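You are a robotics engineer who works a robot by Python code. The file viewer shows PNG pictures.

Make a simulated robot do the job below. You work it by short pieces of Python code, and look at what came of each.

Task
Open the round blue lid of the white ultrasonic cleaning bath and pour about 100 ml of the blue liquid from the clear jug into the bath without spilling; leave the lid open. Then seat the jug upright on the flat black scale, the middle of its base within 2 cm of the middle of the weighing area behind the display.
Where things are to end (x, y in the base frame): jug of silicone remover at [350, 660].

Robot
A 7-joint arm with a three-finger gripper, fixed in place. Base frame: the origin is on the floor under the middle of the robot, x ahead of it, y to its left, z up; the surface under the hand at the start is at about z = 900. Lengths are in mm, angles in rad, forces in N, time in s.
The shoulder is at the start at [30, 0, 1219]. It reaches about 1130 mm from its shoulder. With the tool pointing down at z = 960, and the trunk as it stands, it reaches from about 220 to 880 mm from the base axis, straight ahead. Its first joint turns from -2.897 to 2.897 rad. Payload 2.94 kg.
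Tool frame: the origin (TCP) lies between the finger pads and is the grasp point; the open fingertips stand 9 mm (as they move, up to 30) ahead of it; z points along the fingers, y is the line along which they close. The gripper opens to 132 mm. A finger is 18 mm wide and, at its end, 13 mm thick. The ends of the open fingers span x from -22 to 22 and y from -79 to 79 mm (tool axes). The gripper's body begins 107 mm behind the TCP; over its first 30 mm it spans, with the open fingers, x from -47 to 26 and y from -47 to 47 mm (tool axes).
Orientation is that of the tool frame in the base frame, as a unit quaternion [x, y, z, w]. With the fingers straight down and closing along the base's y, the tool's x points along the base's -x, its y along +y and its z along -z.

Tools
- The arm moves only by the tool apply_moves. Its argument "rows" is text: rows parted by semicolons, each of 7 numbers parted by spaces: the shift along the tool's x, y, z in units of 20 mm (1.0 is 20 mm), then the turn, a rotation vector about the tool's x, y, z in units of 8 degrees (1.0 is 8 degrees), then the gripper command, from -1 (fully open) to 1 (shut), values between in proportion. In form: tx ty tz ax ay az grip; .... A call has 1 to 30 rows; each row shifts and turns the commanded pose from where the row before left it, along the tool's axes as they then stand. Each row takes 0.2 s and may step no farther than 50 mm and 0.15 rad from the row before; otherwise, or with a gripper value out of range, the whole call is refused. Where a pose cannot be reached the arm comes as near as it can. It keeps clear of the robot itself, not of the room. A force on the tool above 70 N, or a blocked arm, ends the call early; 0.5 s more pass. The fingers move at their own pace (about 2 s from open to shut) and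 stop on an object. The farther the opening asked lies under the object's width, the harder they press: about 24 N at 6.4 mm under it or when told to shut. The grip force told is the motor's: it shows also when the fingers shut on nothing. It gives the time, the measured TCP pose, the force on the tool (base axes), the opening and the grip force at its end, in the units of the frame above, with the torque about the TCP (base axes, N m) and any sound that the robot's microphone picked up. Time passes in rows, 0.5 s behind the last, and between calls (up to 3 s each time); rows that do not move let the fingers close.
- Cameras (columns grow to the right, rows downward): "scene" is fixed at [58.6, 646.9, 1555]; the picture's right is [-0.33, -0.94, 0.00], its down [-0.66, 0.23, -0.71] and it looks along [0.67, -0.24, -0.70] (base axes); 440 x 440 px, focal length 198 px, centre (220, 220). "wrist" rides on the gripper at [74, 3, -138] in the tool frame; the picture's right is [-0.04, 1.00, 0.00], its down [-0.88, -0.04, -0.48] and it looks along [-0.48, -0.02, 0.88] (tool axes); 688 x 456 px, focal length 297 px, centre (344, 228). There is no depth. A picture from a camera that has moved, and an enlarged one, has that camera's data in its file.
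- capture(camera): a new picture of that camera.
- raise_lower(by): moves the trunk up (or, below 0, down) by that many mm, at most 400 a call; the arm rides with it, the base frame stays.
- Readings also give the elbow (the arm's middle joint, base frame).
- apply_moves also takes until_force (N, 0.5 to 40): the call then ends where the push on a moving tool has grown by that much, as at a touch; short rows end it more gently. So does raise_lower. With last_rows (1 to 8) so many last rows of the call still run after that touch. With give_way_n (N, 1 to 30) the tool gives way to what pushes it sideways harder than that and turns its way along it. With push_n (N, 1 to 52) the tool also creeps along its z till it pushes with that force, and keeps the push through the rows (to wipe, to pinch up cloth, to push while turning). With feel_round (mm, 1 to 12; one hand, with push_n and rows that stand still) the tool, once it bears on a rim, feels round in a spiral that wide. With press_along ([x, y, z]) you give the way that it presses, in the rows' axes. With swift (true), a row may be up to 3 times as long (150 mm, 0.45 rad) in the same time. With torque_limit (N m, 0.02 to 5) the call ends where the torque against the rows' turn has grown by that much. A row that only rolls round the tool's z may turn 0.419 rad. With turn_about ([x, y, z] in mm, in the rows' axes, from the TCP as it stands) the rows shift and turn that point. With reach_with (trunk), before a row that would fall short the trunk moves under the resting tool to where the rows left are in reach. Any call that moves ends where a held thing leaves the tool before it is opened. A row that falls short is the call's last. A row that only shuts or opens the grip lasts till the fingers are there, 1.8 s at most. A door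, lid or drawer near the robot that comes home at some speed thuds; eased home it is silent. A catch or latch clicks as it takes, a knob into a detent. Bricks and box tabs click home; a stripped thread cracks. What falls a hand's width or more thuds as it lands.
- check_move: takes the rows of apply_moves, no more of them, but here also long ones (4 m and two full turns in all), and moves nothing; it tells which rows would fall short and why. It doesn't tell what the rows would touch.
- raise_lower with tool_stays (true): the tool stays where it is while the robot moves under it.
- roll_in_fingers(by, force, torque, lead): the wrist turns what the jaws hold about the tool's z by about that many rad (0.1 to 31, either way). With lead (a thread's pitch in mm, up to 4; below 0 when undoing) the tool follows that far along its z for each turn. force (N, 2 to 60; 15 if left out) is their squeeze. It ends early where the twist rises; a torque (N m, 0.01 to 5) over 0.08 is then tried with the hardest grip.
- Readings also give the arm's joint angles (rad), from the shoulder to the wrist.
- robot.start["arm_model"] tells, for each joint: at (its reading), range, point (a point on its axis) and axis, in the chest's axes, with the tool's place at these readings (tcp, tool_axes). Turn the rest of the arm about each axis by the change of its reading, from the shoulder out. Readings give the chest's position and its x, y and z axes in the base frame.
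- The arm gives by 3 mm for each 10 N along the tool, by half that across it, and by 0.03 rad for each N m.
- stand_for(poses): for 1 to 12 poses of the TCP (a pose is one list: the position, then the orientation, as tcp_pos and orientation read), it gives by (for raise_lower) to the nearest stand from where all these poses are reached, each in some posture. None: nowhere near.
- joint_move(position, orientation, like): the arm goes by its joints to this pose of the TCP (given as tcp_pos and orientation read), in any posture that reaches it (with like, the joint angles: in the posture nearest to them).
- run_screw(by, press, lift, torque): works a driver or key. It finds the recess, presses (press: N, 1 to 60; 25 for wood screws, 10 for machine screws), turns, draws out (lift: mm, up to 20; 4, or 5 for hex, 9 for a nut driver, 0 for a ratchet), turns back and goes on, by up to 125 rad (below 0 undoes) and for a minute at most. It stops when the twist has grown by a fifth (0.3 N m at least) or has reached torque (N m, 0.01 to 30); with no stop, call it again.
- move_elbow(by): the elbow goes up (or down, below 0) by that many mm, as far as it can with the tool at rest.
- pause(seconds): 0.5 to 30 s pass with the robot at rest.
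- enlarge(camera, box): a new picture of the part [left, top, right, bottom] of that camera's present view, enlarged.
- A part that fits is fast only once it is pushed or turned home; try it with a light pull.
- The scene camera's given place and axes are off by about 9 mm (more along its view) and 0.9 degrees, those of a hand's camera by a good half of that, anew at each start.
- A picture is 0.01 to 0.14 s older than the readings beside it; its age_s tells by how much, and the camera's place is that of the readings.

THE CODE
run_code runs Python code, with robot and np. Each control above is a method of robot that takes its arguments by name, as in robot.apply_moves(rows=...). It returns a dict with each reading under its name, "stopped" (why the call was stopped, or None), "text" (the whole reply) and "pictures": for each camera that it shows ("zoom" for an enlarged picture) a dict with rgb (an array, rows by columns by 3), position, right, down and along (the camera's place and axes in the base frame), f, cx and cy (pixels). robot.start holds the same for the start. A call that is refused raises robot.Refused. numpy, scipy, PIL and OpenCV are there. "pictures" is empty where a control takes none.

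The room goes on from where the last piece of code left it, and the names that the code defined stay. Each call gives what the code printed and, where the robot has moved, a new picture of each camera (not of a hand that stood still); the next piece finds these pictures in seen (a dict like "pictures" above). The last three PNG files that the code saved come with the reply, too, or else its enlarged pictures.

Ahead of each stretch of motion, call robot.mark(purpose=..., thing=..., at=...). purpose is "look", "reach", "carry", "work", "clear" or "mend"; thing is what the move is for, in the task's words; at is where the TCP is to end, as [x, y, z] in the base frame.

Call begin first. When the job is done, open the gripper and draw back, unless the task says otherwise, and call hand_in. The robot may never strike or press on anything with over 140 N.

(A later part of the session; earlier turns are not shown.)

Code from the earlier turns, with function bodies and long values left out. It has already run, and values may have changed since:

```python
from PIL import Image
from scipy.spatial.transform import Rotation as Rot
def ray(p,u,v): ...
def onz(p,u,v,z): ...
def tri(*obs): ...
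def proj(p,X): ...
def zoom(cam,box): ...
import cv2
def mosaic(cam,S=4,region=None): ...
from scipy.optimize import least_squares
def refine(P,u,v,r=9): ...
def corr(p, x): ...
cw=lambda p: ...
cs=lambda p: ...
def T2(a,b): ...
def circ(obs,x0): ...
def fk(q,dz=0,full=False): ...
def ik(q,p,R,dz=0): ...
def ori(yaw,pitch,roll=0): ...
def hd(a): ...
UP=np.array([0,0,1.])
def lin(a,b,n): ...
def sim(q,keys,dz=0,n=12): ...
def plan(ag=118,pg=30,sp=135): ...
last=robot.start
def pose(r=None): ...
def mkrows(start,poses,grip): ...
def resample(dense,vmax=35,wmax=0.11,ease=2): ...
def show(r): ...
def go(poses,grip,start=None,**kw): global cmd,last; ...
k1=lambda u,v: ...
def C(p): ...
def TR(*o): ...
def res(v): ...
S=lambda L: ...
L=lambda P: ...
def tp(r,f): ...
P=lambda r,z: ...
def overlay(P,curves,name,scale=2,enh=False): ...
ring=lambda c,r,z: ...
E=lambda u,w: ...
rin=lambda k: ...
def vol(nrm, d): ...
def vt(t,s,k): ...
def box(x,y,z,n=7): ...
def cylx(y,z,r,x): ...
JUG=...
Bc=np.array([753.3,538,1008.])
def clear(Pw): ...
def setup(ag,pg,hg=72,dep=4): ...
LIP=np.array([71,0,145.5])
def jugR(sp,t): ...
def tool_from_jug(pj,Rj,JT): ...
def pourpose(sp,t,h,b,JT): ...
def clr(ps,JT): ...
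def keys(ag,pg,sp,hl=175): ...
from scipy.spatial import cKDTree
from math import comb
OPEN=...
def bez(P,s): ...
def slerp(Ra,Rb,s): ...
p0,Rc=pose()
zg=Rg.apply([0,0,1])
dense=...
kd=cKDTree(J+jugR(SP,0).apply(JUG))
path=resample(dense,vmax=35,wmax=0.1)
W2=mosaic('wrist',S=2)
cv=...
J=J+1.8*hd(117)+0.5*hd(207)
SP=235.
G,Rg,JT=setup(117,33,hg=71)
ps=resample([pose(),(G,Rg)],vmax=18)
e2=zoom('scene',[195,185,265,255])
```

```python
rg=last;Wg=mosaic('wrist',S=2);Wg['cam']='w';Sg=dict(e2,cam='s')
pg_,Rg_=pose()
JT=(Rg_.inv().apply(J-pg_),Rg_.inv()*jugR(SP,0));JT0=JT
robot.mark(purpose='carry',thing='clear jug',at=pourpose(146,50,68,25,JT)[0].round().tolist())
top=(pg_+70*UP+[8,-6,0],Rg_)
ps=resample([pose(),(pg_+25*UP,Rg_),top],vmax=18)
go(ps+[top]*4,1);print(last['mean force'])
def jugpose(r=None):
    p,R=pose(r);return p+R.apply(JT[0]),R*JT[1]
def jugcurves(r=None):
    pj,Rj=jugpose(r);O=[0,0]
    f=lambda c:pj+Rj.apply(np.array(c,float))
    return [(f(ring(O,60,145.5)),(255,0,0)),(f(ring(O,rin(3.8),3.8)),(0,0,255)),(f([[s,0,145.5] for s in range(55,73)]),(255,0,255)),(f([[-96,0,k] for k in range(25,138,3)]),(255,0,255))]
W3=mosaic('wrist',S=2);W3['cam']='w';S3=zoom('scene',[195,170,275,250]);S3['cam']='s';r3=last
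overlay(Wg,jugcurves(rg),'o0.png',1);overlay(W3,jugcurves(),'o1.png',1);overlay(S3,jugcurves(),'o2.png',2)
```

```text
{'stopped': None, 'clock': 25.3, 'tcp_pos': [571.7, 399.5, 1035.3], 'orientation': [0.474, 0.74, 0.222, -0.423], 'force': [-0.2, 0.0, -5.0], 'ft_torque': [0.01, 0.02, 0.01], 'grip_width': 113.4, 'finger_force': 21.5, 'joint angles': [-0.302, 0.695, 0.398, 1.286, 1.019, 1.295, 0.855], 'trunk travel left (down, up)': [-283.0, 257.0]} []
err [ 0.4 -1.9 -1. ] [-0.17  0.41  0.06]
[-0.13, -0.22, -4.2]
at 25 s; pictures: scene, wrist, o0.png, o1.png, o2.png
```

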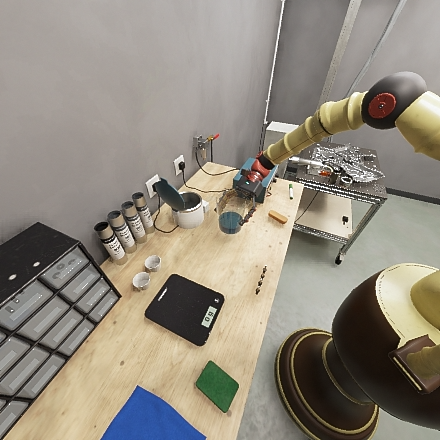

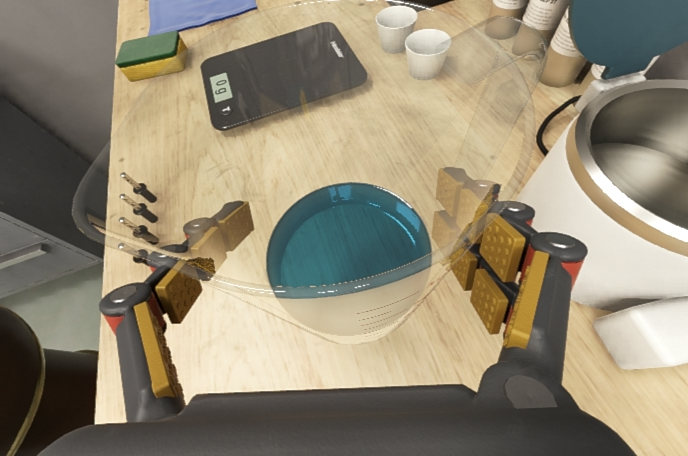

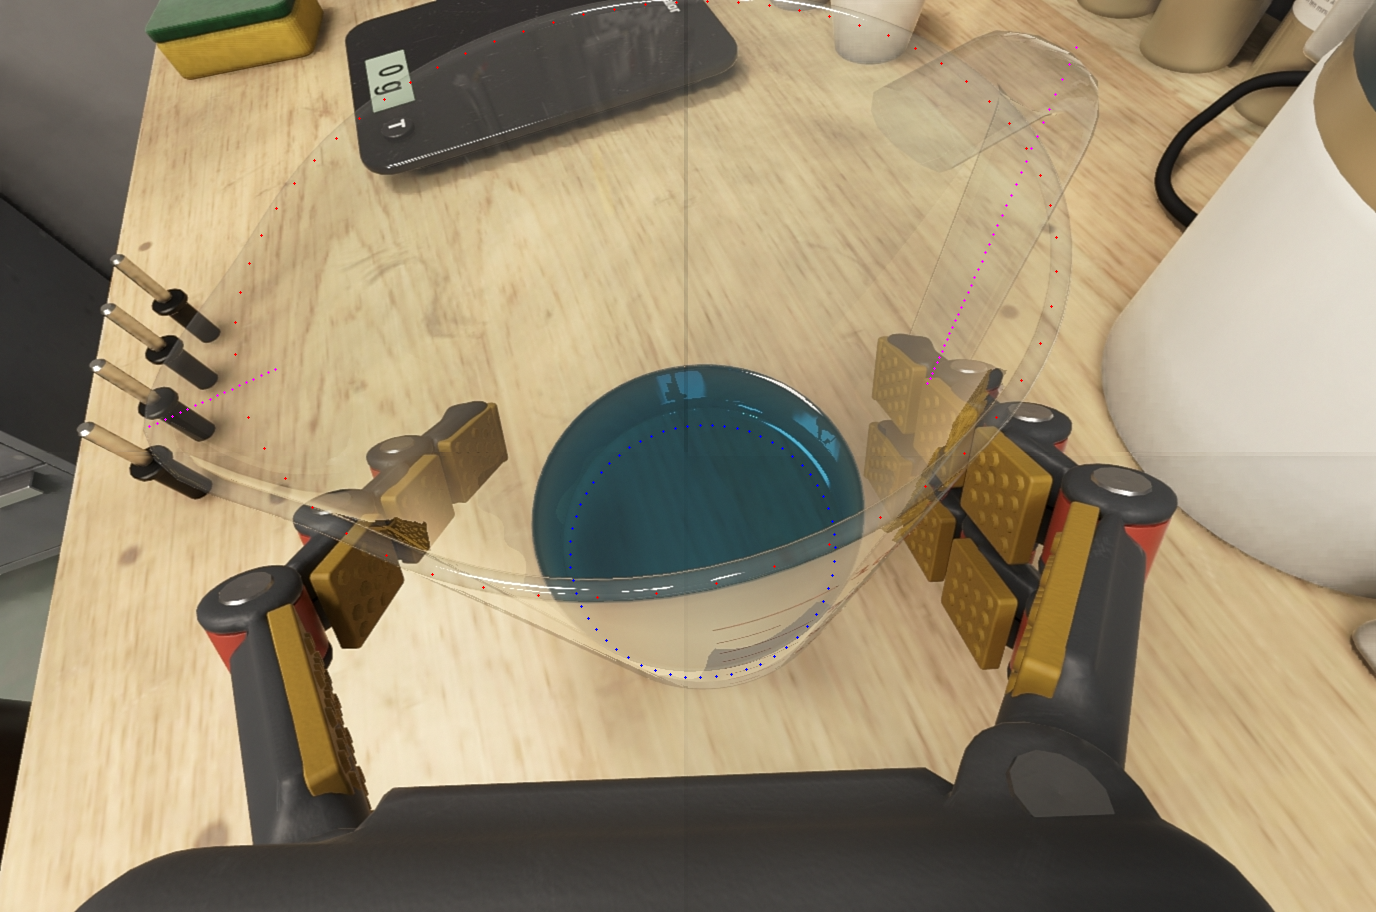

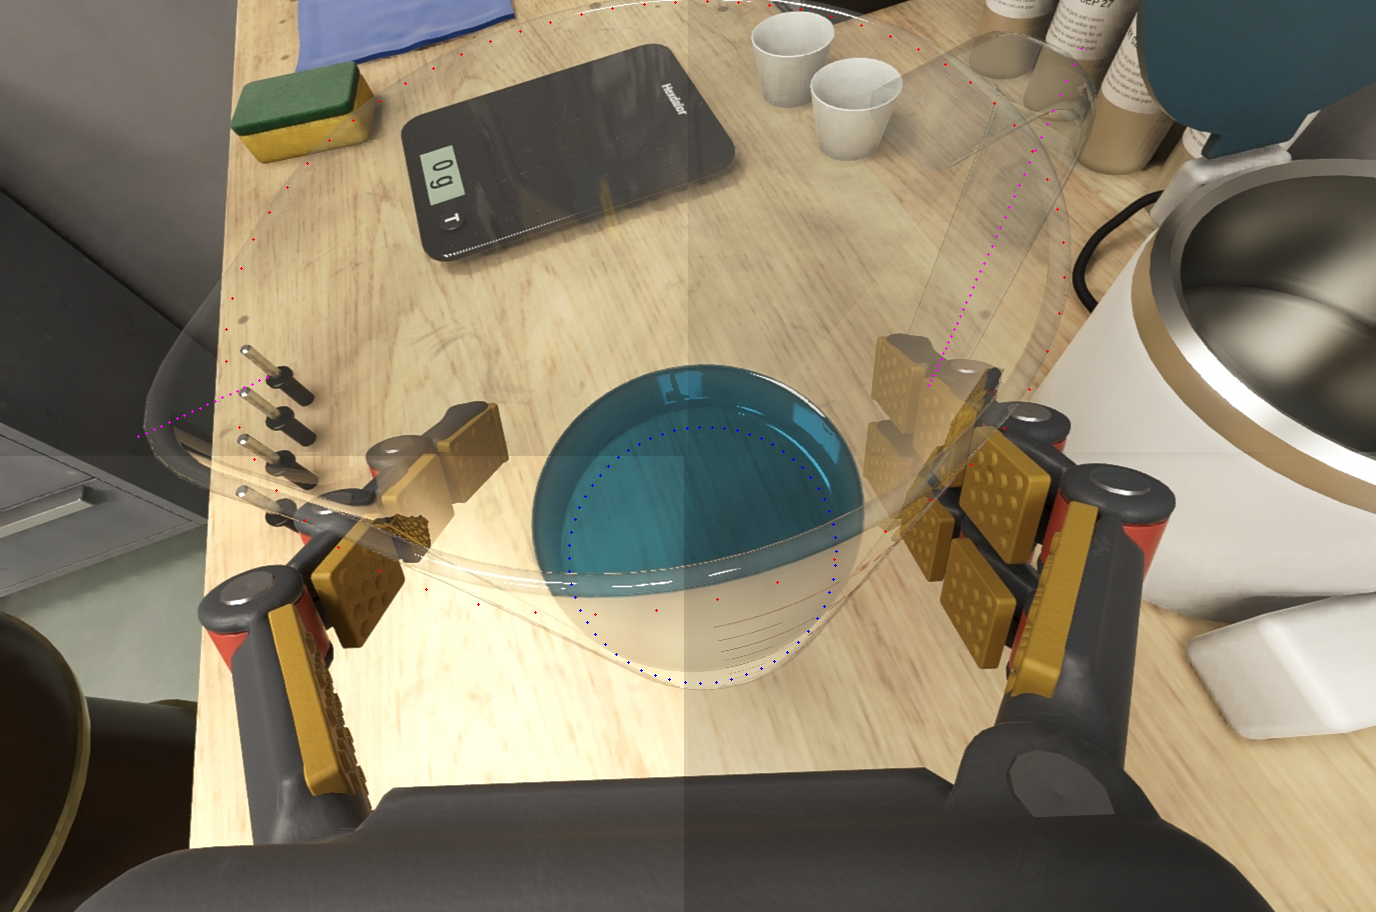

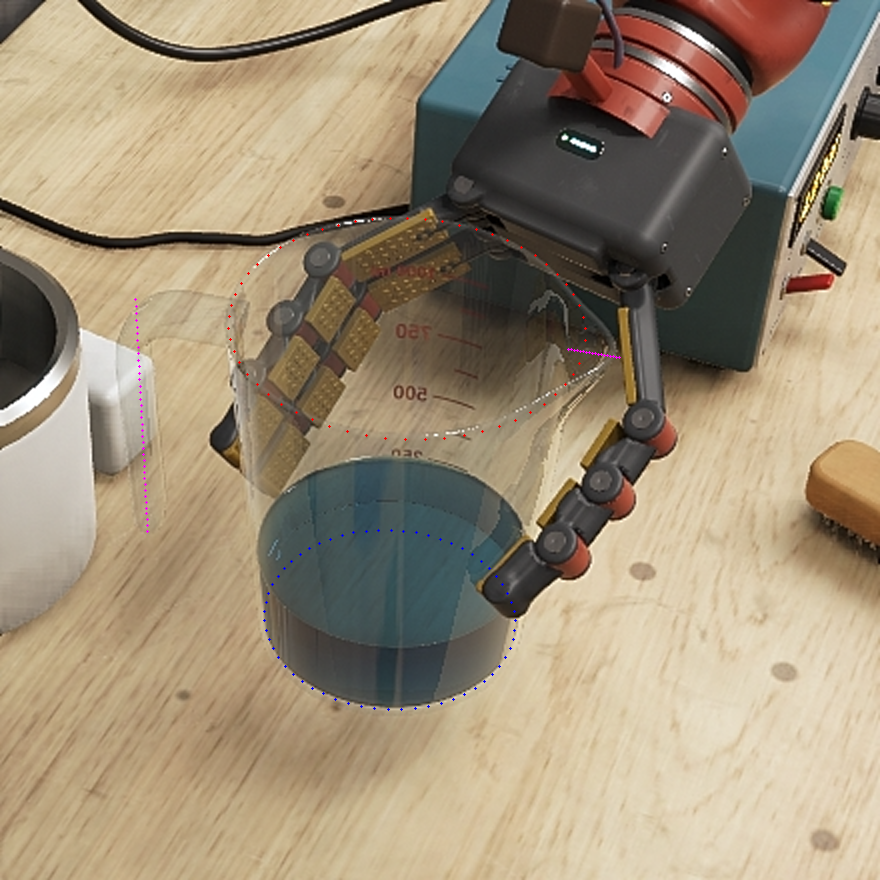

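```python
qn=np.array(last['joint angles']);p0,Rc=pose();off=p0-fk(qn)[0];Roff=Rc*Rot.from_matrix(fk(qn)[1]).inv();print(off,np.degrees(Roff.as_rotvec()))
def trace(q,dense):
    Q=[q];me=0
    for p,R in dense[1:]:
        q,e=ik(q,p-off,Roff.inv()*R);Q.append(q);me=max(me,e)
    return np.array(Q),me
def carry(sp,t0,y1,zm,pw=1.5,T=52):
    pe,Re=pourpose(sp,T,66,24,JT);out=[];R00=tool_from_jug(J,jugR(SP,0),JT)[1]
    for s in np.linspace(0,1,41):
        yw=SP+(sp-SP)*np.sin(min(s/y1,1)*np.pi/2)**1.2;t_=T*np.clip((s-t0)/(1-t0),0,1)**pw
        R=jugR(yw,t_)*JT[1].inv()
        out.append((bez([p0,p0+[70,-50,zm],pe+[-50,-110,zm],pe],s),R))
    out[0]=(p0,Rc);return out
for sp in (146,152):
  for t0,y1 in ((0.2,1),(0.4,1),(0.55,1),(0.5,0.85)):
    for zm in (30,70):
        d=carry(sp,t0,y1,zm);Q,me=trace(qn,d)
        cl=np.array([np.minimum(*clr(k,JT)) for k in d]).min(0)
        print(sp,t0,y1,zm,'e%.3f'%me,'maxstep',np.abs(np.diff(Q,axis=0)).max().round(2),'trav',np.abs(np.diff(Q,axis=0)).sum(0).round(1),'end',Q[-1].round(2),cl)
```

```text
[ 7.091  2.393 -5.685] [-0.126  0.435 -0.111]
146 0.2 1 30 e3.502 maxstep 5.72 trav [9.3 2.2 2.8 2.8 7.6 7.  4.7] end [-2.86 -1.47 -0.45  2.57 -2.86  1.82 -3.  ] [18. 73. 89. 69.]
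146 0.2 1 70 e2.898 maxstep 5.72 trav [3.7 2.2 2.7 2.7 7.6 2.5 4. ] end [ 2.33 -1.47 -0.45  2.57 -2.86  1.69 -3.  ] [18. 73. 89. 69.]
146 0.4 1 30 e2.945 maxstep 5.72 trav [2.7 2.2 2.8 2.8 7.6 2.9 4. ] end [-2.86 -1.47 -0.45  2.57 -2.86  1.82 -3.  ] [18. 73. 89. 69.]
146 0.4 1 70 e3.463 maxstep 5.72 trav [3.4 2.2 2.6 2.7 7.6 2.9 4.5] end [ 2.15 -1.47 -0.45  2.57 -2.86  1.55  1.82] [18. 73. 89. 69.]
146 0.55 1 30 e0.208 maxstep 1.26 trav [0.4 1.  1.5 1.8 4.  1.9 3.1] end [-0.61  0.61  1.43  0.03  0.68 -0.57  1.85] [18. 73. 89. 69.]
146 0.55 1 70 e0.281 maxstep 0.99 trav [0.4 1.1 1.5 1.8 4.  1.9 3. ] end [-0.61  0.61  1.43  0.03  0.68 -0.57  1.85] [18. 73. 89. 69.]
146 0.5 0.85 30 e3.735 maxstep 5.72 trav [11.8  8.6  3.9  4.8 13.   8.   8.5] end [-0.56  0.94  0.11  1.52 -2.76  0.99 -0.98] [18. 73. 89. 69.]
146 0.5 0.85 70 e0.257 maxstep 0.74 trav [0.4 1.3 1.5 1.8 4.  1.9 2.7] end [-0.61  0.61  1.43  0.03  0.68 -0.57  1.85] [18. 73. 89. 69.]
152 0.2 1 30 e0.760 maxstep 0.66 trav [0.4 0.9 1.4 1.6 1.8 1.4 2. ] end [-0.57  0.62  1.53  0.03  2.86  0.49 -1.  ] [18. 76. 71. 69.]
152 0.2 1 70 e0.760 maxstep 0.68 trav [0.4 1.  1.4 1.7 1.8 1.5 2. ] end [-0.57  0.62  1.53  0.03  2.86  0.49 -1.  ] [18. 76. 71. 69.]
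152 0.4 1 30 e0.761 maxstep 0.66 trav [0.4 0.9 1.4 1.6 1.8 1.6 2.1] end [-0.57  0.62  1.53  0.03  2.86  0.49 -1.  ] [18. 76. 71. 69.]
152 0.4 1 70 e0.252 maxstep 2.08 trav [0.4 0.9 1.5 1.7 4.6 1.8 4.2] end [-0.58  0.63  1.39  0.07  0.44 -0.51  2.05] [18. 76. 71. 69.]
152 0.55 1 30 e0.311 maxstep 1.36 trav [0.4 0.8 1.5 1.7 4.4 1.8 3.9] end [-0.58  0.63  1.39  0.06  0.44 -0.51  2.05] [18. 76. 71. 69.]
152 0.55 1 70 e0.264 maxstep 1.23 trav [0.4 0.9 1.5 1.7 4.3 1.8 4. ] end [-0.58  0.63  1.4   0.04  0.44 -0.5   2.04] [18. 76. 71. 69.]
152 0.5 0.85 30 e0.170 maxstep 1.19 trav [0.4 1.  1.5 1.7 4.3 1.8 3.2] end [-0.58  0.63  1.41  0.03  0.45 -0.5   2.04] [18. 76. 71. 69.]
152 0.5 0.85 70 e0.274 maxstep 1.02 trav [0.4 1.1 1.5 1.7 4.3 1.8 3.2] end [-0.58  0.63  1.41  0.03  0.45 -0.5   2.04] [18. 76. 71. 69.]
at 25 s; pictures: none, as the robot has not moved
```

```python
def FK(q):
    p,R=fk(q);return p+off,Roff*Rot.from_matrix(R)
def jang(R): return (R*JT[1]).as_euler('ZYX',degrees=True)
SPP=144
pe,Re=pourpose(SPP,52,66,24,JT)
qe,e_=ik(np.array([-0.61,0.8,0.5,1.1,0.55,-0.8,2.1]),pe-off,Roff.inv()*Re);print(qe,e_,clr((pe,Re),JT),clr(pourpose(SPP,74,48,15,JT),JT))
ss=np.linspace(0,1,21)
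def qpath(x,qa,qb,ss):
    c=x.reshape(2,7);return np.array([qa+(qb-qa)*s+4*s*(1-s)*c[0]+10*s*(1-s)*(s-.5)*c[1] for s in ss])
def cost(x):
    Q=qpath(x,qn,qe,ss);r=list(x*np.tile([6,6,10,4,4,2,2],2))
    for s,q in zip(ss[1:-1],Q[1:-1]):
        p,R=FK(q);an=jang(R)
        r+=[an[2]/12,(an[1]-52*np.clip((s-0.3)/0.7,0,1)**1.5)/30,np.linalg.norm(p-bez([p0,p0+[70,-50,50],pe+[-50,-100,50],pe],s))/120]
    return np.array(r)
sx=least_squares(cost,np.zeros(14)).x
Q=qpath(sx,qn,qe,np.linspace(0,1,41));dense=[FK(q) for q in Q];Qt,me=trace(qn,dense);print(me)
for q,qt,k in list(zip(Q,Qt,dense))[::3]: print(q.round(2),qt[2:].round(2),k[0].round(),jang(k[1]).round(),np.minimum(*clr(k,JT)))
path=resample(dense,vmax=25,wmax=0.075);print(len(path))
if len(path)<=30: print(robot.check_move(rows=mkrows(pose(),path,1))['text'])
```

```text
[-0.621  0.81   0.522  1.099  0.512 -0.883  2.102] 1.6179681520017523e-05 (array([ 18.,  70., 105., 125.]), array([ 39., 102.,  95., 105.])) (array([ 13.,  27., 105.,  95.]), array([ 46.,  91.,  96., 140.]))
7.167276183870082e-05
[-0.3   0.7   0.4   1.29  1.02  1.3   0.86] [0.4  1.29 1.02 1.3  0.86] [ 572.  400. 1035.] [-125.   -0.   -0.] [ 63.  76. 301.  69.]
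[-0.27  0.66  0.41  1.29  1.06  1.28  0.94] [0.39 1.3  1.06 1.27 0.93] [ 593.  393. 1057.] [-131.   -2.   -2.] [ 50.  88. 290.  89.]
[-0.26  0.62  0.42  1.29  1.1   1.21  1.04] [0.38 1.31 1.1  1.21 1.04] [ 619.  393. 1073.] [-139.   -4.   -2.] [ 36. 104. 270. 103.]
[-0.27  0.59  0.42  1.28  1.13  1.12  1.17] [0.36 1.32 1.14 1.11 1.16] [ 648.  397. 1084.] [-148.   -6.   -0.] [ 29. 107. 245. 113.]
[-0.29  0.57  0.43  1.27  1.15  0.99  1.32] [0.35 1.32 1.16 0.98 1.3 ] [ 680.  405. 1091.] [-158.   -8.    2.] [ 35. 106. 219. 119.]
[-0.31  0.55  0.44  1.25  1.16  0.83  1.47] [0.33 1.32 1.17 0.82 1.44] [ 714.  412. 1096.] [-169.   -9.    4.] [ 28. 107. 195. 123.]
[-0.35  0.54  0.45  1.23  1.15  0.65  1.62] [0.31 1.32 1.18 0.64 1.58] [ 749.  418. 1100.] [180.  -9.   7.] [ 21. 107. 176. 127.]
[-0.39  0.54  0.45  1.21  1.13  0.45  1.76] [0.29 1.32 1.18 0.44 1.71] [ 783.  421. 1104.] [168.  -6.   8.] [ 24. 121. 164. 131.]
[-0.43  0.54  0.46  1.19  1.09  0.24  1.89] [0.29 1.31 1.2  0.23 1.78] [ 814.  422. 1109.] [158.  -1.   9.] [ 33. 135. 145. 137.]
[-0.48  0.56  0.47  1.17  1.03  0.02  2.  ] [0.44 1.19 1.31 0.02 1.72] [ 840.  422. 1114.] [150.   5.   7.] [ 46. 149. 130. 142.]
[-0.52  0.59  0.48  1.15  0.95 -0.2   2.09] [ 0.76  0.92  1.27 -0.17  1.77] [ 860.  423. 1119.] [144.  13.   5.] [ 63. 152. 119. 143.]
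[-0.56  0.64  0.49  1.13  0.85 -0.41  2.14] [ 0.94  0.73  1.1  -0.35  1.87] [ 872.  428. 1121.] [140.  23.   2.] [ 77. 149. 110. 141.]
[-0.59  0.7   0.5   1.11  0.72 -0.62  2.16] [ 1.05  0.6   0.9  -0.52  1.94] [ 874.  439. 1115.] [138.  34.  -1.] [ 71. 120. 104. 133.]
[-0.61  0.78  0.52  1.1   0.57 -0.82  2.12] [ 1.12  0.51  0.69 -0.67  1.96] [ 865.  458. 1095.] [141.  47.  -1.] [ 35.  90.  97. 114.]
35
at 25 s; pictures: none, as the robot has not moved
```

```python
dense=[(p+UP*10*np.sin(np.pi*min(i/30,1)),R) for i,(p,R) in enumerate(dense)]
path=resample(dense,vmax=28,wmax=0.09);print(len(path))
print(robot.check_move(rows=mkrows(pose(),path,1))['text'])
print(robot.check_move(rows=mkrows(pose(),path[1::2]+[path[-1]]+[pourpose(SPP,t_,h,b,JT) for t_,h,b in ((62,55,18),(70,50,15),(78,48,15))],1))['text'])
```

```text
30
every row is in reach
every row is in reach
at 25 s; pictures: scene, wrist
```

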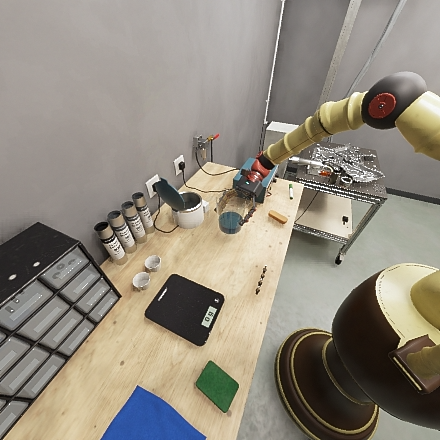

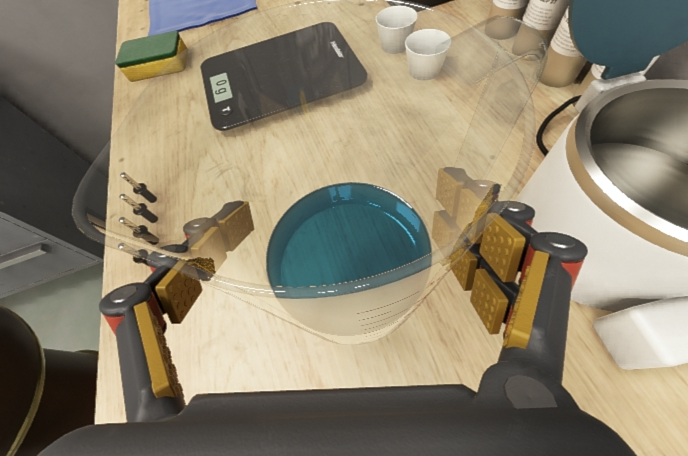

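```python
robot.mark(purpose='carry',thing='clear jug',at=pe.round().tolist())
carry_path=path;carry_start=pose()
go(path,1)
def lipinfo():
    pj,Rj=jugpose();l=pj+Rj.apply(LIP)-Bc;print('jug ang',Rj.as_euler('ZYX',degrees=True).round(2),'lip fwd,lat,up',np.round([l@hd(SPP),l@hd(SPP+90),l[2]],1))
lipinfo()
S4=zoom('scene',[165,160,235,230]);S4['cam']='s';W4=robot.capture(camera='wrist')['pictures']['wrist'];W4['cam']='w';r4=last
overlay(W4,jugcurves(),'o1.png',2);overlay(S4,jugcurves(),'o2.png',2)
```

```text
{'stopped': None, 'clock': 32.4, 'tcp_pos': [860.1, 466.5, 1084.7], 'orientation': [0.645, 0.33, 0.669, 0.164], 'force': [-0.5, 0.4, -4.4], 'ft_torque': [0.02, 0.01, -0.01], 'grip_width': 112.6, 'finger_force': 21.9, 'joint angles': [-0.618, 0.646, 0.937, 0.731, 0.564, -0.782, 2.025], 'trunk travel left (down, up)': [-283.0, 257.0]} []
err [1.6 0.9 1. ] [0.   0.09 0.13]
jug ang [144.2   51.92   0.08] lip fwd,lat,up [-24.7  -1.3  67.1]
at 33 s; pictures: scene, wrist, o1.png, o2.png
```

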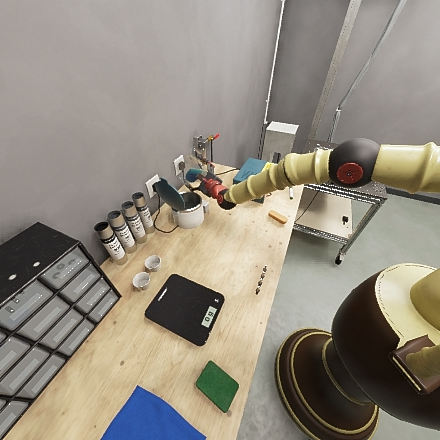

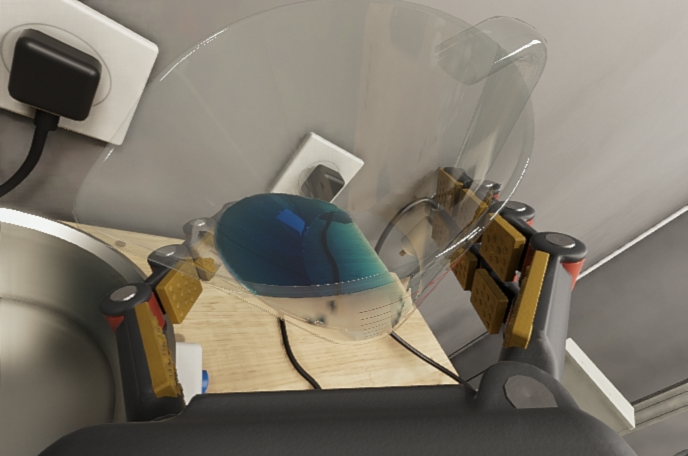

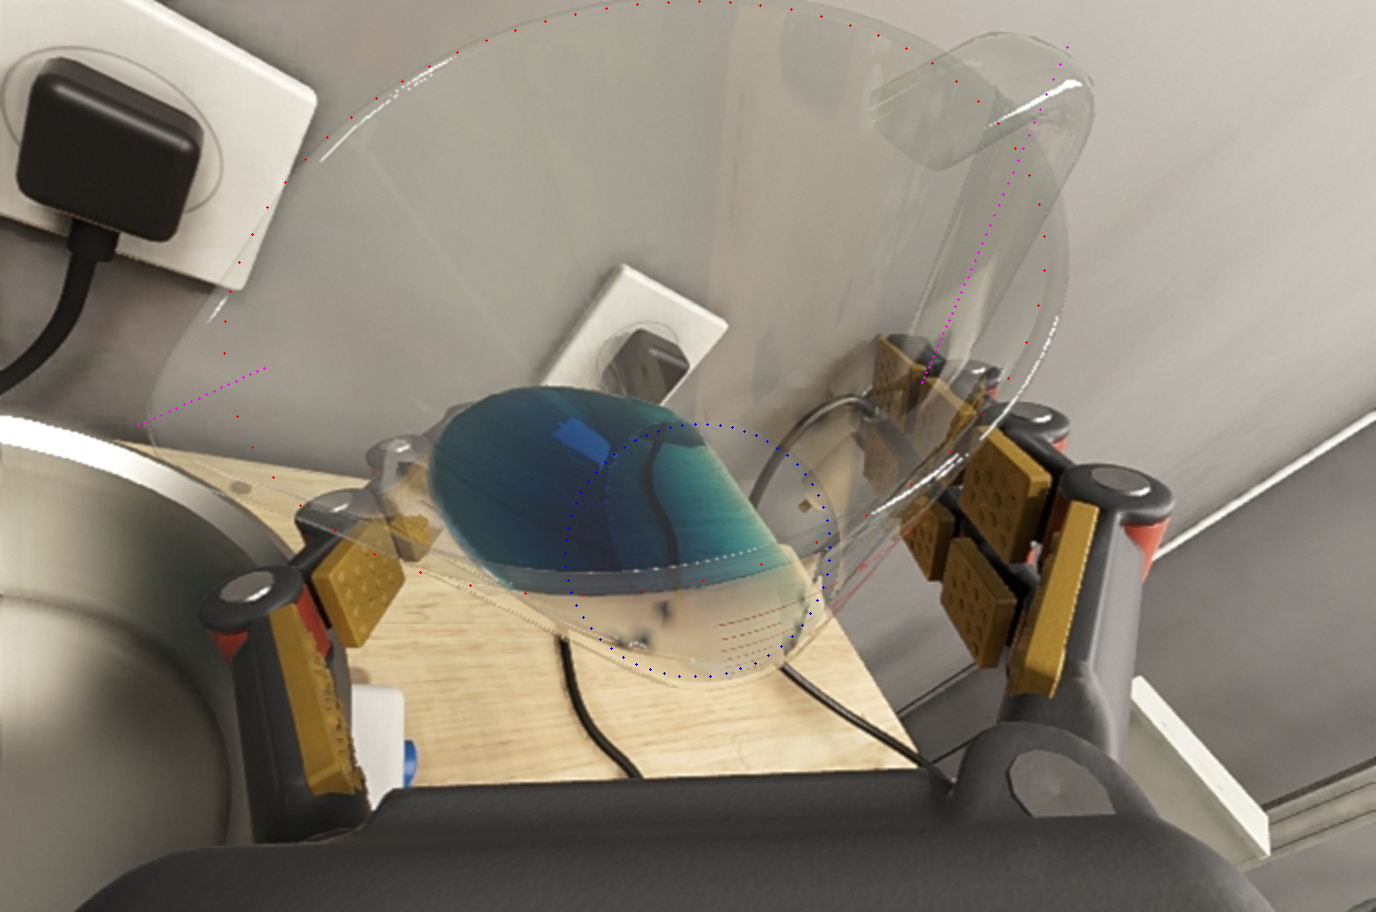

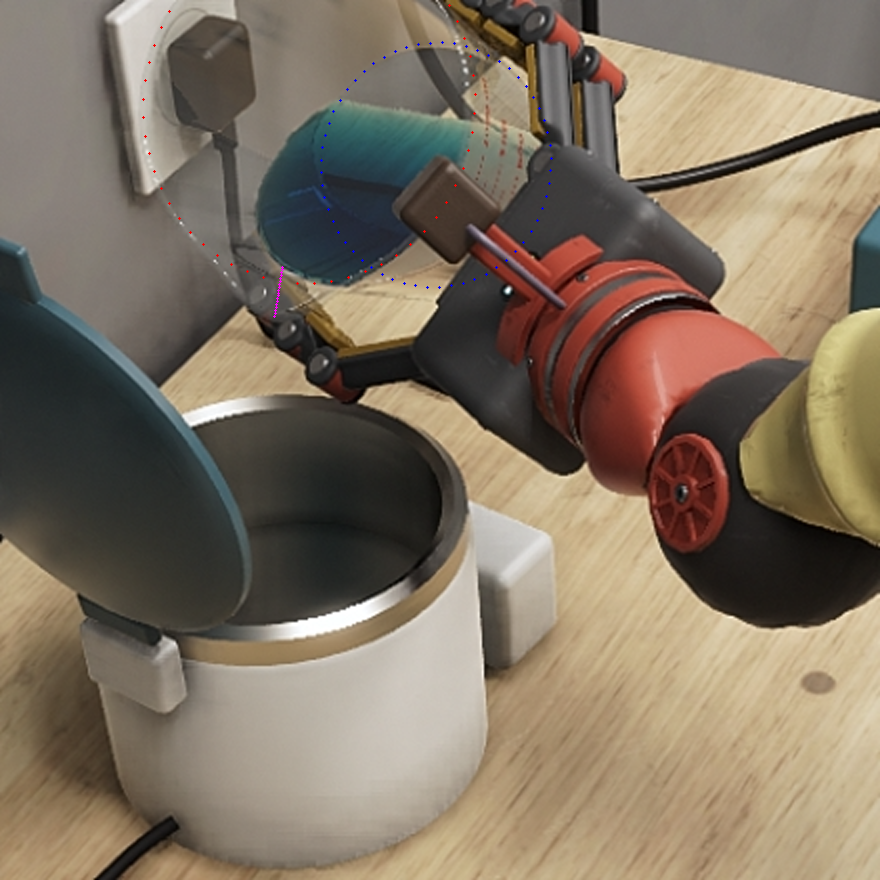

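```python
pj,Rj=jugpose(r3);cc=C(W3)
CJ={'position':Rj.inv().apply(cc['position']-pj),'right':Rj.inv().apply(cc['right']),'down':Rj.inv().apply(cc['down']),'along':Rj.inv().apply(cc['along']),'f':W3['f'],'cx':W3['cx'],'cy':W3['cy']}
lq=[(533,525),(544,468),(580,413),(640,375),(705,364),(770,377),(830,423),(860,490),(553,597)]
rm=[(1072,265),(1050,165),(600,597),(700,586),(800,560),(430,567),(320,143),(450,50),(860,16),(1040,370)]
def f_(x):
    c=corr(CJ,x);r=[]
    for pts,rad,k in ((lq,50.2,38.9),(rm,60+x[6],144.5)):
        uv=proj(c,np.array([[rad*np.cos(a),rad*np.sin(a),k] for a in np.linspace(0,6.2832,3000)]))
        for u,w in pts:
            P=onz(c,u,w,k);r.append(np.sign(np.hypot(*P[:2])-rad)*np.hypot(*(uv-[u,w]).T).min()/(1 if k<50 else 4))
    return np.r_[r,x[:3]/2,x[3:6]/0.01,x[6]]
s_=least_squares(f_,np.zeros(7),diff_step=None,x_scale=[1,1,1,.01,.01,.01,1]);print(s_.x,s_.fun.round(1));CJ2=corr(CJ,s_.x)
from scipy.optimize import brentq
def outline(nrm,V):
    d=brentq(lambda d:vol(nrm,d)-V,-80,150);P=[]
    for a in np.linspace(0,6.2832,240):
        h=nrm[0]*np.cos(a)+nrm[1]*np.sin(a);k=(d-h*rin(0))/(nrm[2]+h*0.0685)
        if 3.8<=k<=145.5:P.append([rin(k)*np.cos(a),rin(k)*np.sin(a),k])
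    for y in np.linspace(-47,47,60):
        x=(d-nrm[2]*3.8-nrm[1]*y)/nrm[0]
        if np.hypot(x,y)<rin(3.8):P.append([x,y,3.8])
    return np.array(P)
def gauge(Vs,name='g.png',box=[60,150,440,350]):
    z=zoom('wrist',box);c=dict(CJ2,f=z['f']*2,cx=z['cx']*2,cy=z['cy']*2)
    im=cv2.resize(z['rgb'],None,fx=2,fy=2,interpolation=cv2.INTER_CUBIC);nrm=jugpose()[1].inv().apply(UP)
    for V,col in zip(Vs,[(255,0,0),(255,255,0),(0,255,0),(255,0,255)]):
        for u,w in proj(c,outline(nrm,V)): cv2.circle(im,(int(u),int(w)),1,col,-1)
    Image.fromarray(im).save(name);return c,nrm,z
def vfrom(g,pts):
    c,nrm=g[:2];out=[]
    for u,w in pts:
        o,d=ray(c,u,w);P=o+np.outer(np.arange(40,260,.02),d);m=(P[:,2]<145)&((P[:,2]<3.8)|(np.hypot(P[:,0],P[:,1])>rin(P[:,2])));ins=(P[:,2]<145)&~m
        x=P[np.where(ins)[0][-1]];out.append((round(vol(nrm,nrm@x)),round(x[2])))
    return out
g0=gauge([265,215,165])
```

```text
[-0.77   2.727  0.628  0.005  0.001 -0.003  0.152] [-1.  -1.5 -0.2  0.4  0.1  0.4 -0.9 -0.7  1.1  0.3 -0.2  0.2 -0.2  0.1 -0.9  0.7  1.2  0.2  0.1 -0.4  1.4  0.3  0.5  0.1 -0.3  0.2]
at 33 s; pictures: g.png
```

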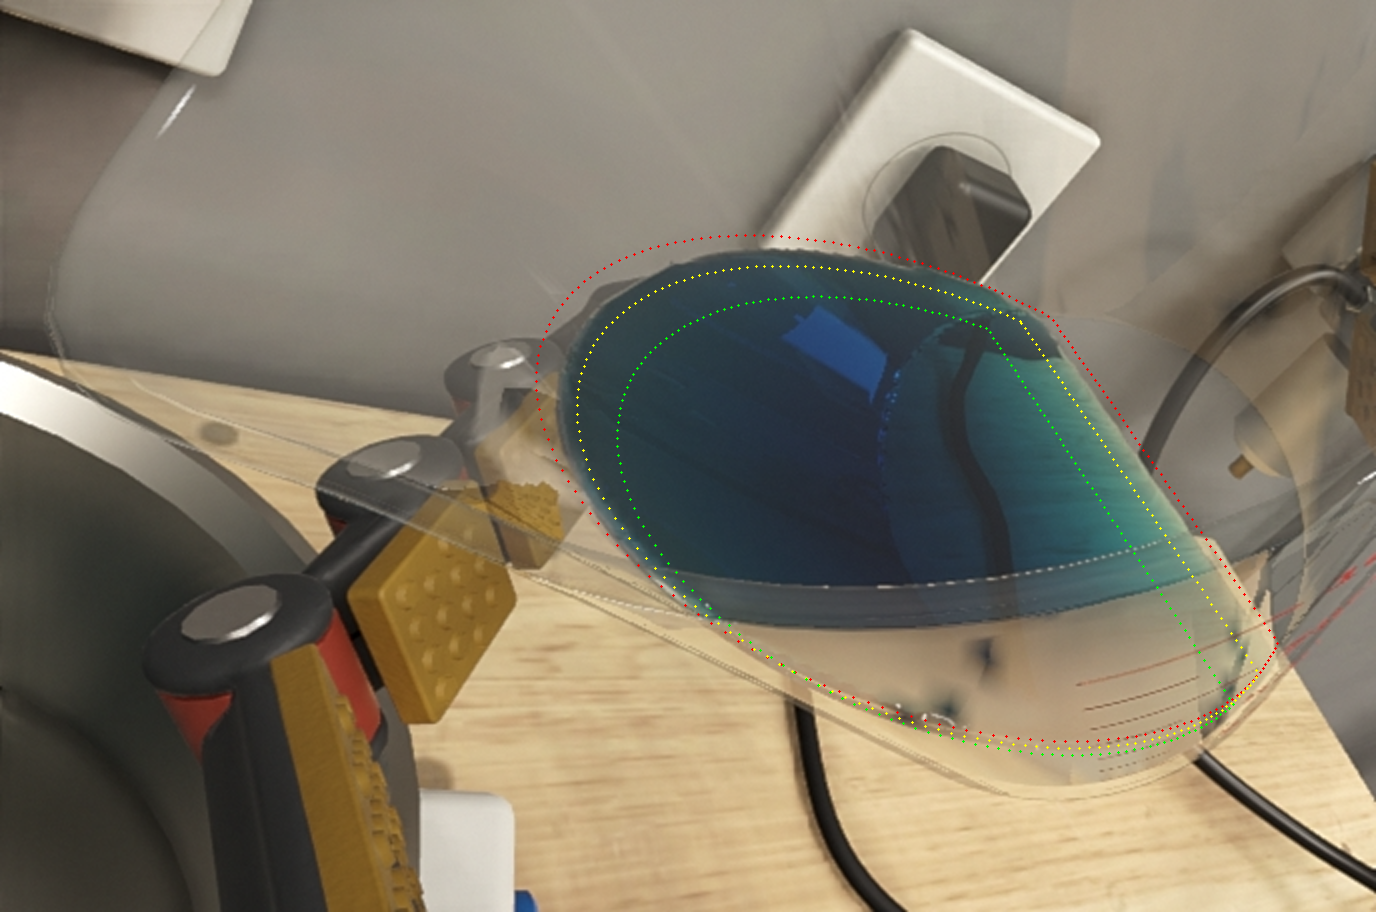

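```python
print(vfrom(g0,[(559,400),(590,316),(680,263),(780,250),(900,264),(1000,293),(1090,392),(1150,478),(1185,528)]))
def pp(t_): return pourpose(SPP,t_,np.interp(t_,[52,62,74],[66,53,46]),np.interp(t_,[52,62,74],[24,18,16]),JT)
print([clr(pp(t_),JT)[0] for t_ in (58,62,66,70,74)])
robot.mark(purpose='work',thing='pour blue liquid from the clear jug into the bath',at=pp(70)[0].round().tolist())
go([pp(t_) for t_ in (53,55,57,59,60.7,62,63,63.9,64.5)],1);lipinfo();print(last['text'])
g1=gauge([242,192,142]);e2=zoom('scene',[165,160,235,230])
```

```text
[(238, 98), (236, 91), (237, 76), (242, 59), (250, 35), (264, 15), (245, 4), (246, 4), (247, 4)]
[array([ 14.,  55., 105., 119.]), array([ 11.,  46., 105., 113.]), array([ 11.,  39., 105., 110.]), array([ 11.,  33., 105., 103.]), array([ 11.,  28., 105.,  93.])]
{'stopped': None, 'clock': 35.0, 'tcp_pos': [847.3, 472.0, 1092.7], 'orientation': [0.57, 0.356, 0.701, 0.236], 'force': [-1.2, -0.7, -3.5], 'ft_torque': [0.04, 0.01, -0.05], 'grip_width': 112.6, 'finger_force': 22.0, 'joint angles': [-0.634, 0.686, 0.958, 0.707, 0.496, -0.951, 1.918], 'trunk travel left (down, up)': [-283.0, 257.0]} []
err [-2.4 -0.1  1.2] [-0.2  -0.17 -0.04]
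jug ang [144.09  64.75   0.14] lip fwd,lat,up [-15.9   1.4  52.3]
clock: 35.0
tcp_pos: [847.3, 472.0, 1092.7]
orientation: [0.57, 0.356, 0.701, 0.236]
force: [-1.2, -0.7, -3.5]
ft_torque: [0.04, 0.01, -0.05]
grip_width: 112.6
finger_force: 22.0
joint angles: [-0.634, 0.686, 0.958, 0.707, 0.496, -0.951, 1.918]
elbow: [322.6, 215.5, 1332.4]
joints allow a turn about the tool's z of: [1.047, -4.887]
trunk travel left (down, up): [-283.0, 257.0]
chest position: [6.9, 5.9, 1217.4]
chest axes: [[1.0, 0.0, -0.006], [0.0, 1.0, -0.0048], [0.006, 0.0048, 1.0]]
at 37 s; pictures: scene, wrist, g.png
```

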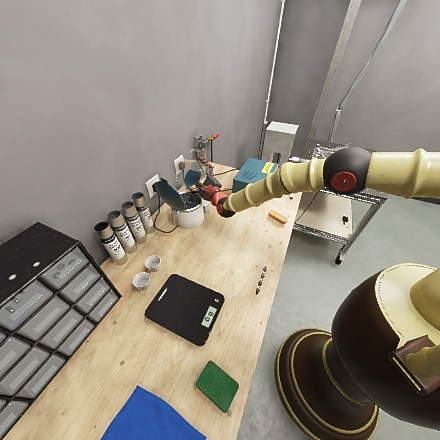

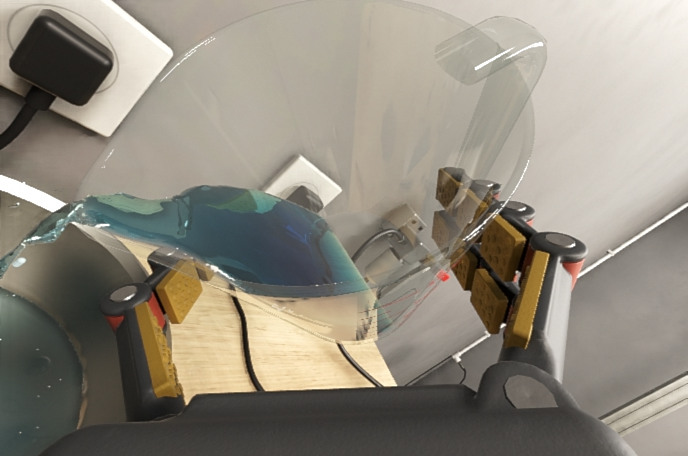

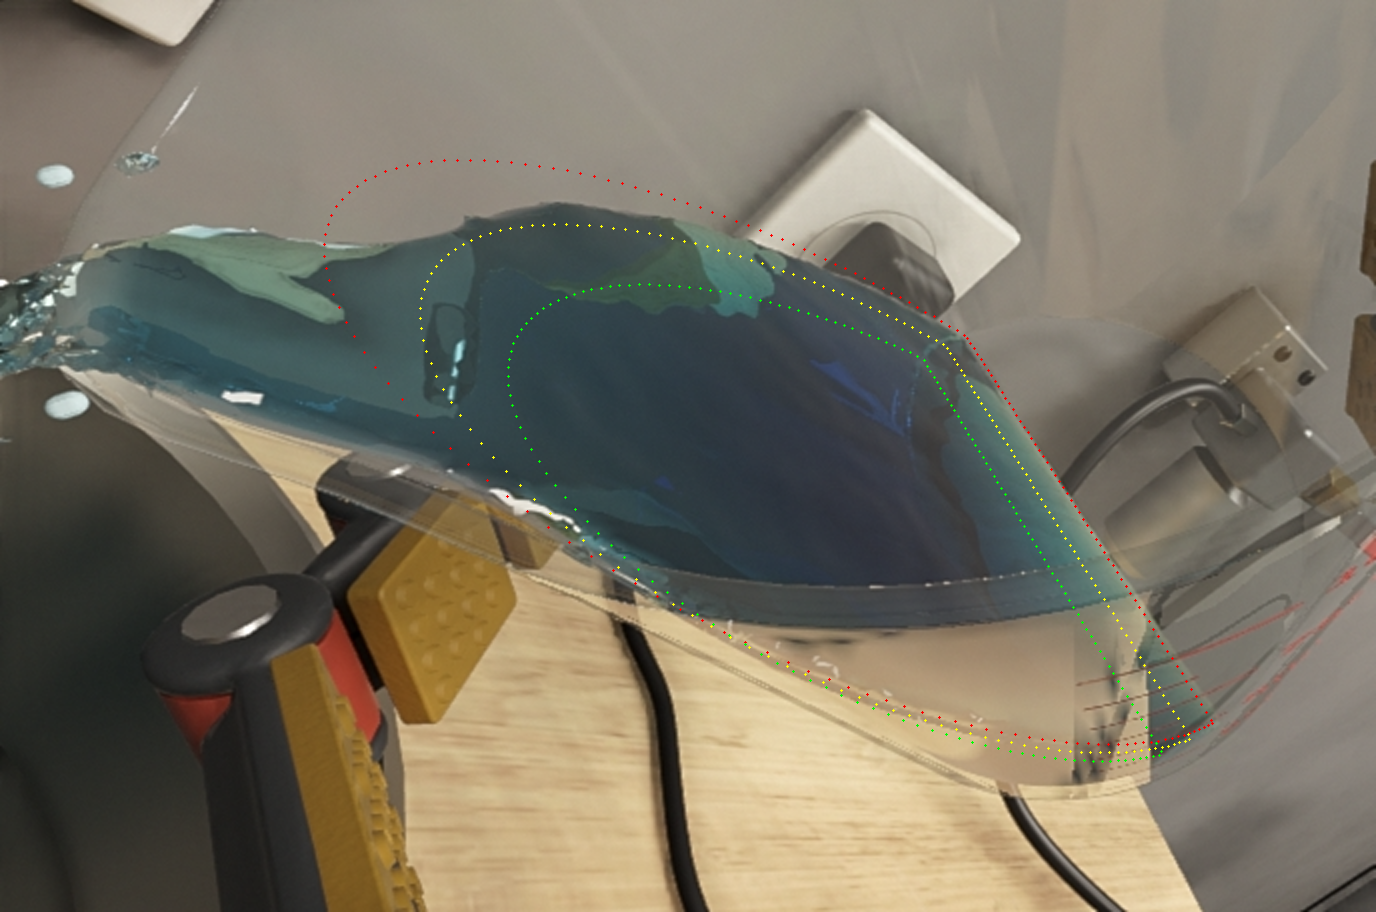

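```python
g2=gauge([202,172,142]);e2=zoom('scene',[165,170,225,230]);Image.fromarray(e2['rgb']).resize((880,880)).save('o2.png')
print([(t_,round(vt(t_,69,145.5)),round(vt(t_,rin(118),118))) for t_ in (64.75,66,67,68)])
```

```text
[(64.75, 166, 170), (66, 145, 155), (67, 129, 143), (68, 114, 132)]
at 42 s; pictures: g.png, o2.png
```

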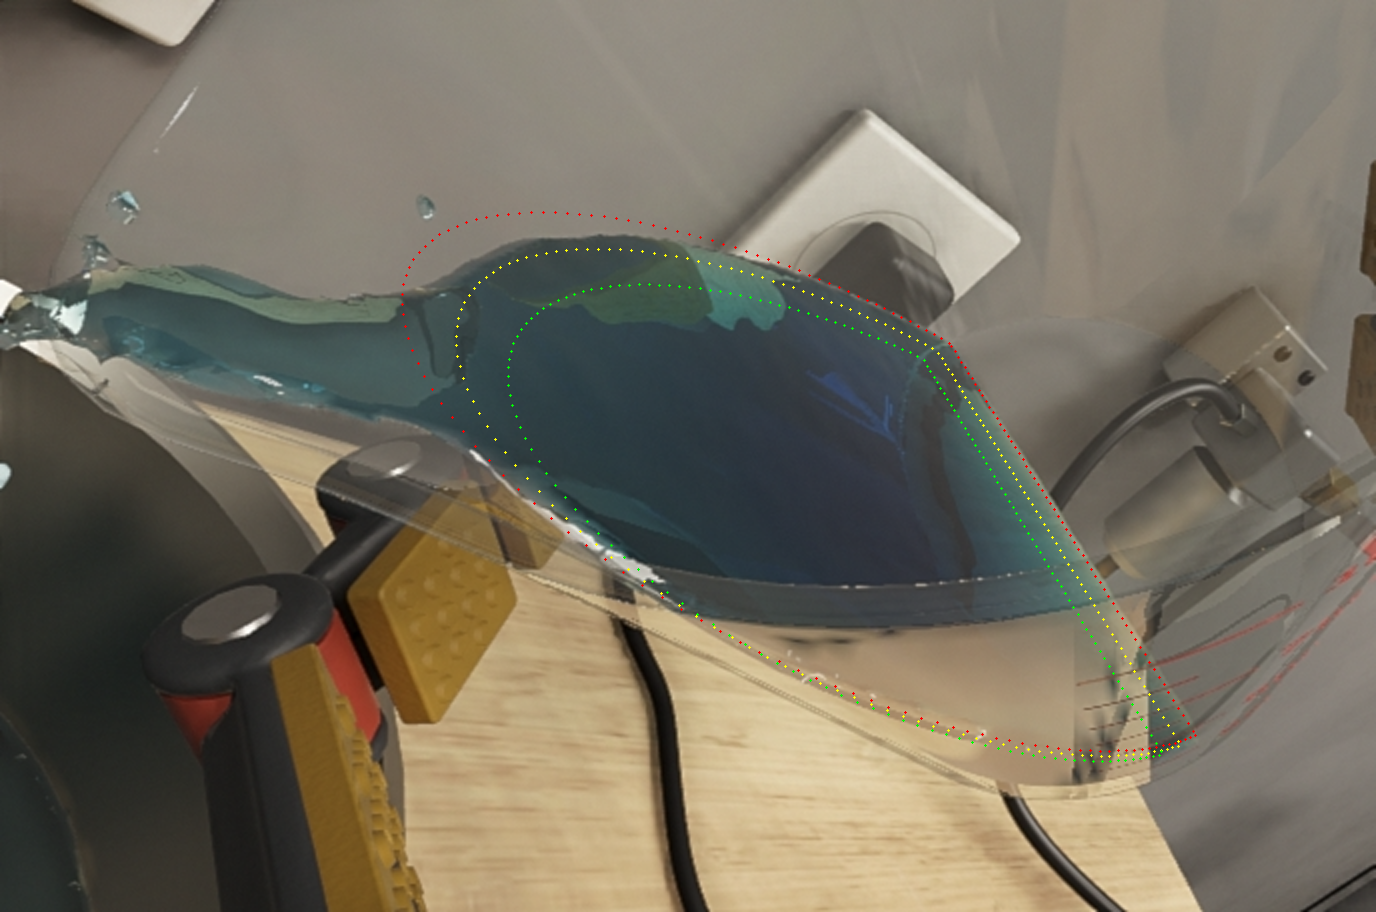

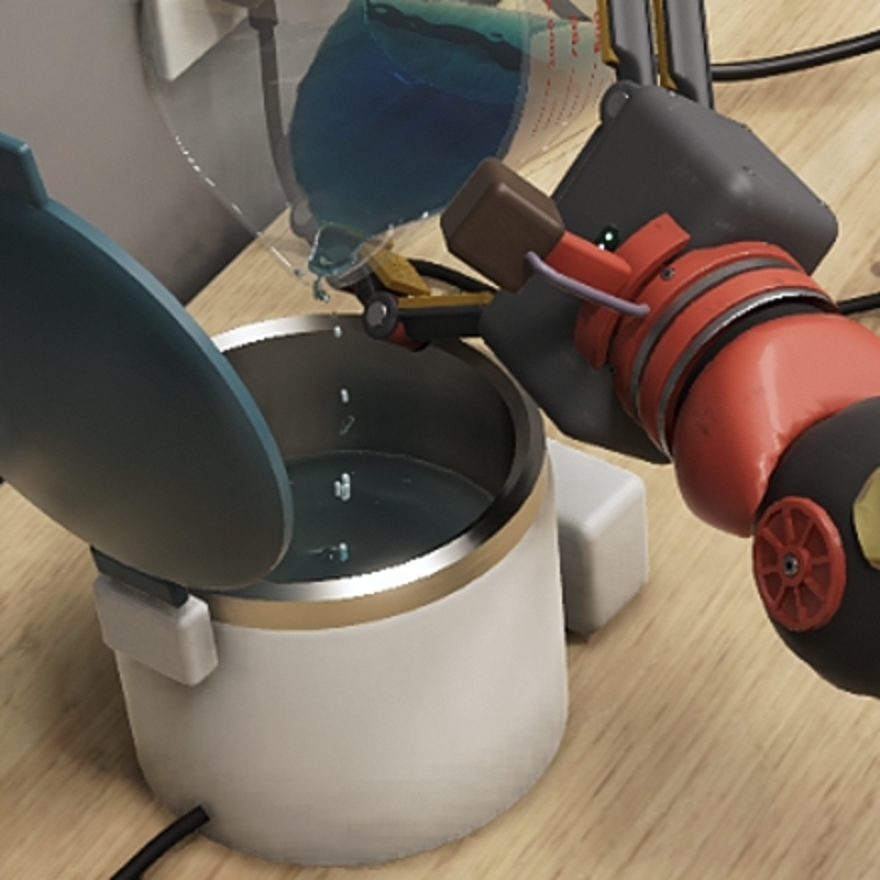

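```python
go([pp(t_) for t_ in (65.7,66.8,67.9,68.6)],1);lipinfo()
print(vfrom(g2,[(500,247),(560,237),(640,237),(720,250),(800,272),(900,316),(1000,420),(1060,525)]))
g3=gauge([172,142,112])
```

```text
{'stopped': None, 'clock': 46.3, 'tcp_pos': [847.0, 474.0, 1094.9], 'orientation': [0.546, 0.361, 0.712, 0.256], 'force': [0.4, -0.1, -4.2], 'ft_torque': [-0.02, 0.0, -0.02], 'grip_width': 112.6, 'finger_force': 21.5, 'joint angles': [-0.634, 0.71, 0.956, 0.688, 0.468, -1.0, 1.887], 'trunk travel left (down, up)': [-283.0, 257.0]} []
err [-0.1  0.  -1.2] [ 0.31 -0.18 -0.03]
jug ang [143.06  68.56  -0.97] lip fwd,lat,up [-16.8  -0.3  48. ]
[(183, 110), (182, 100), (187, 86), (193, 70), (201, 51), (203, 21), (206, 4), (196, 4)]
at 47 s; pictures: scene, wrist, g.png
```

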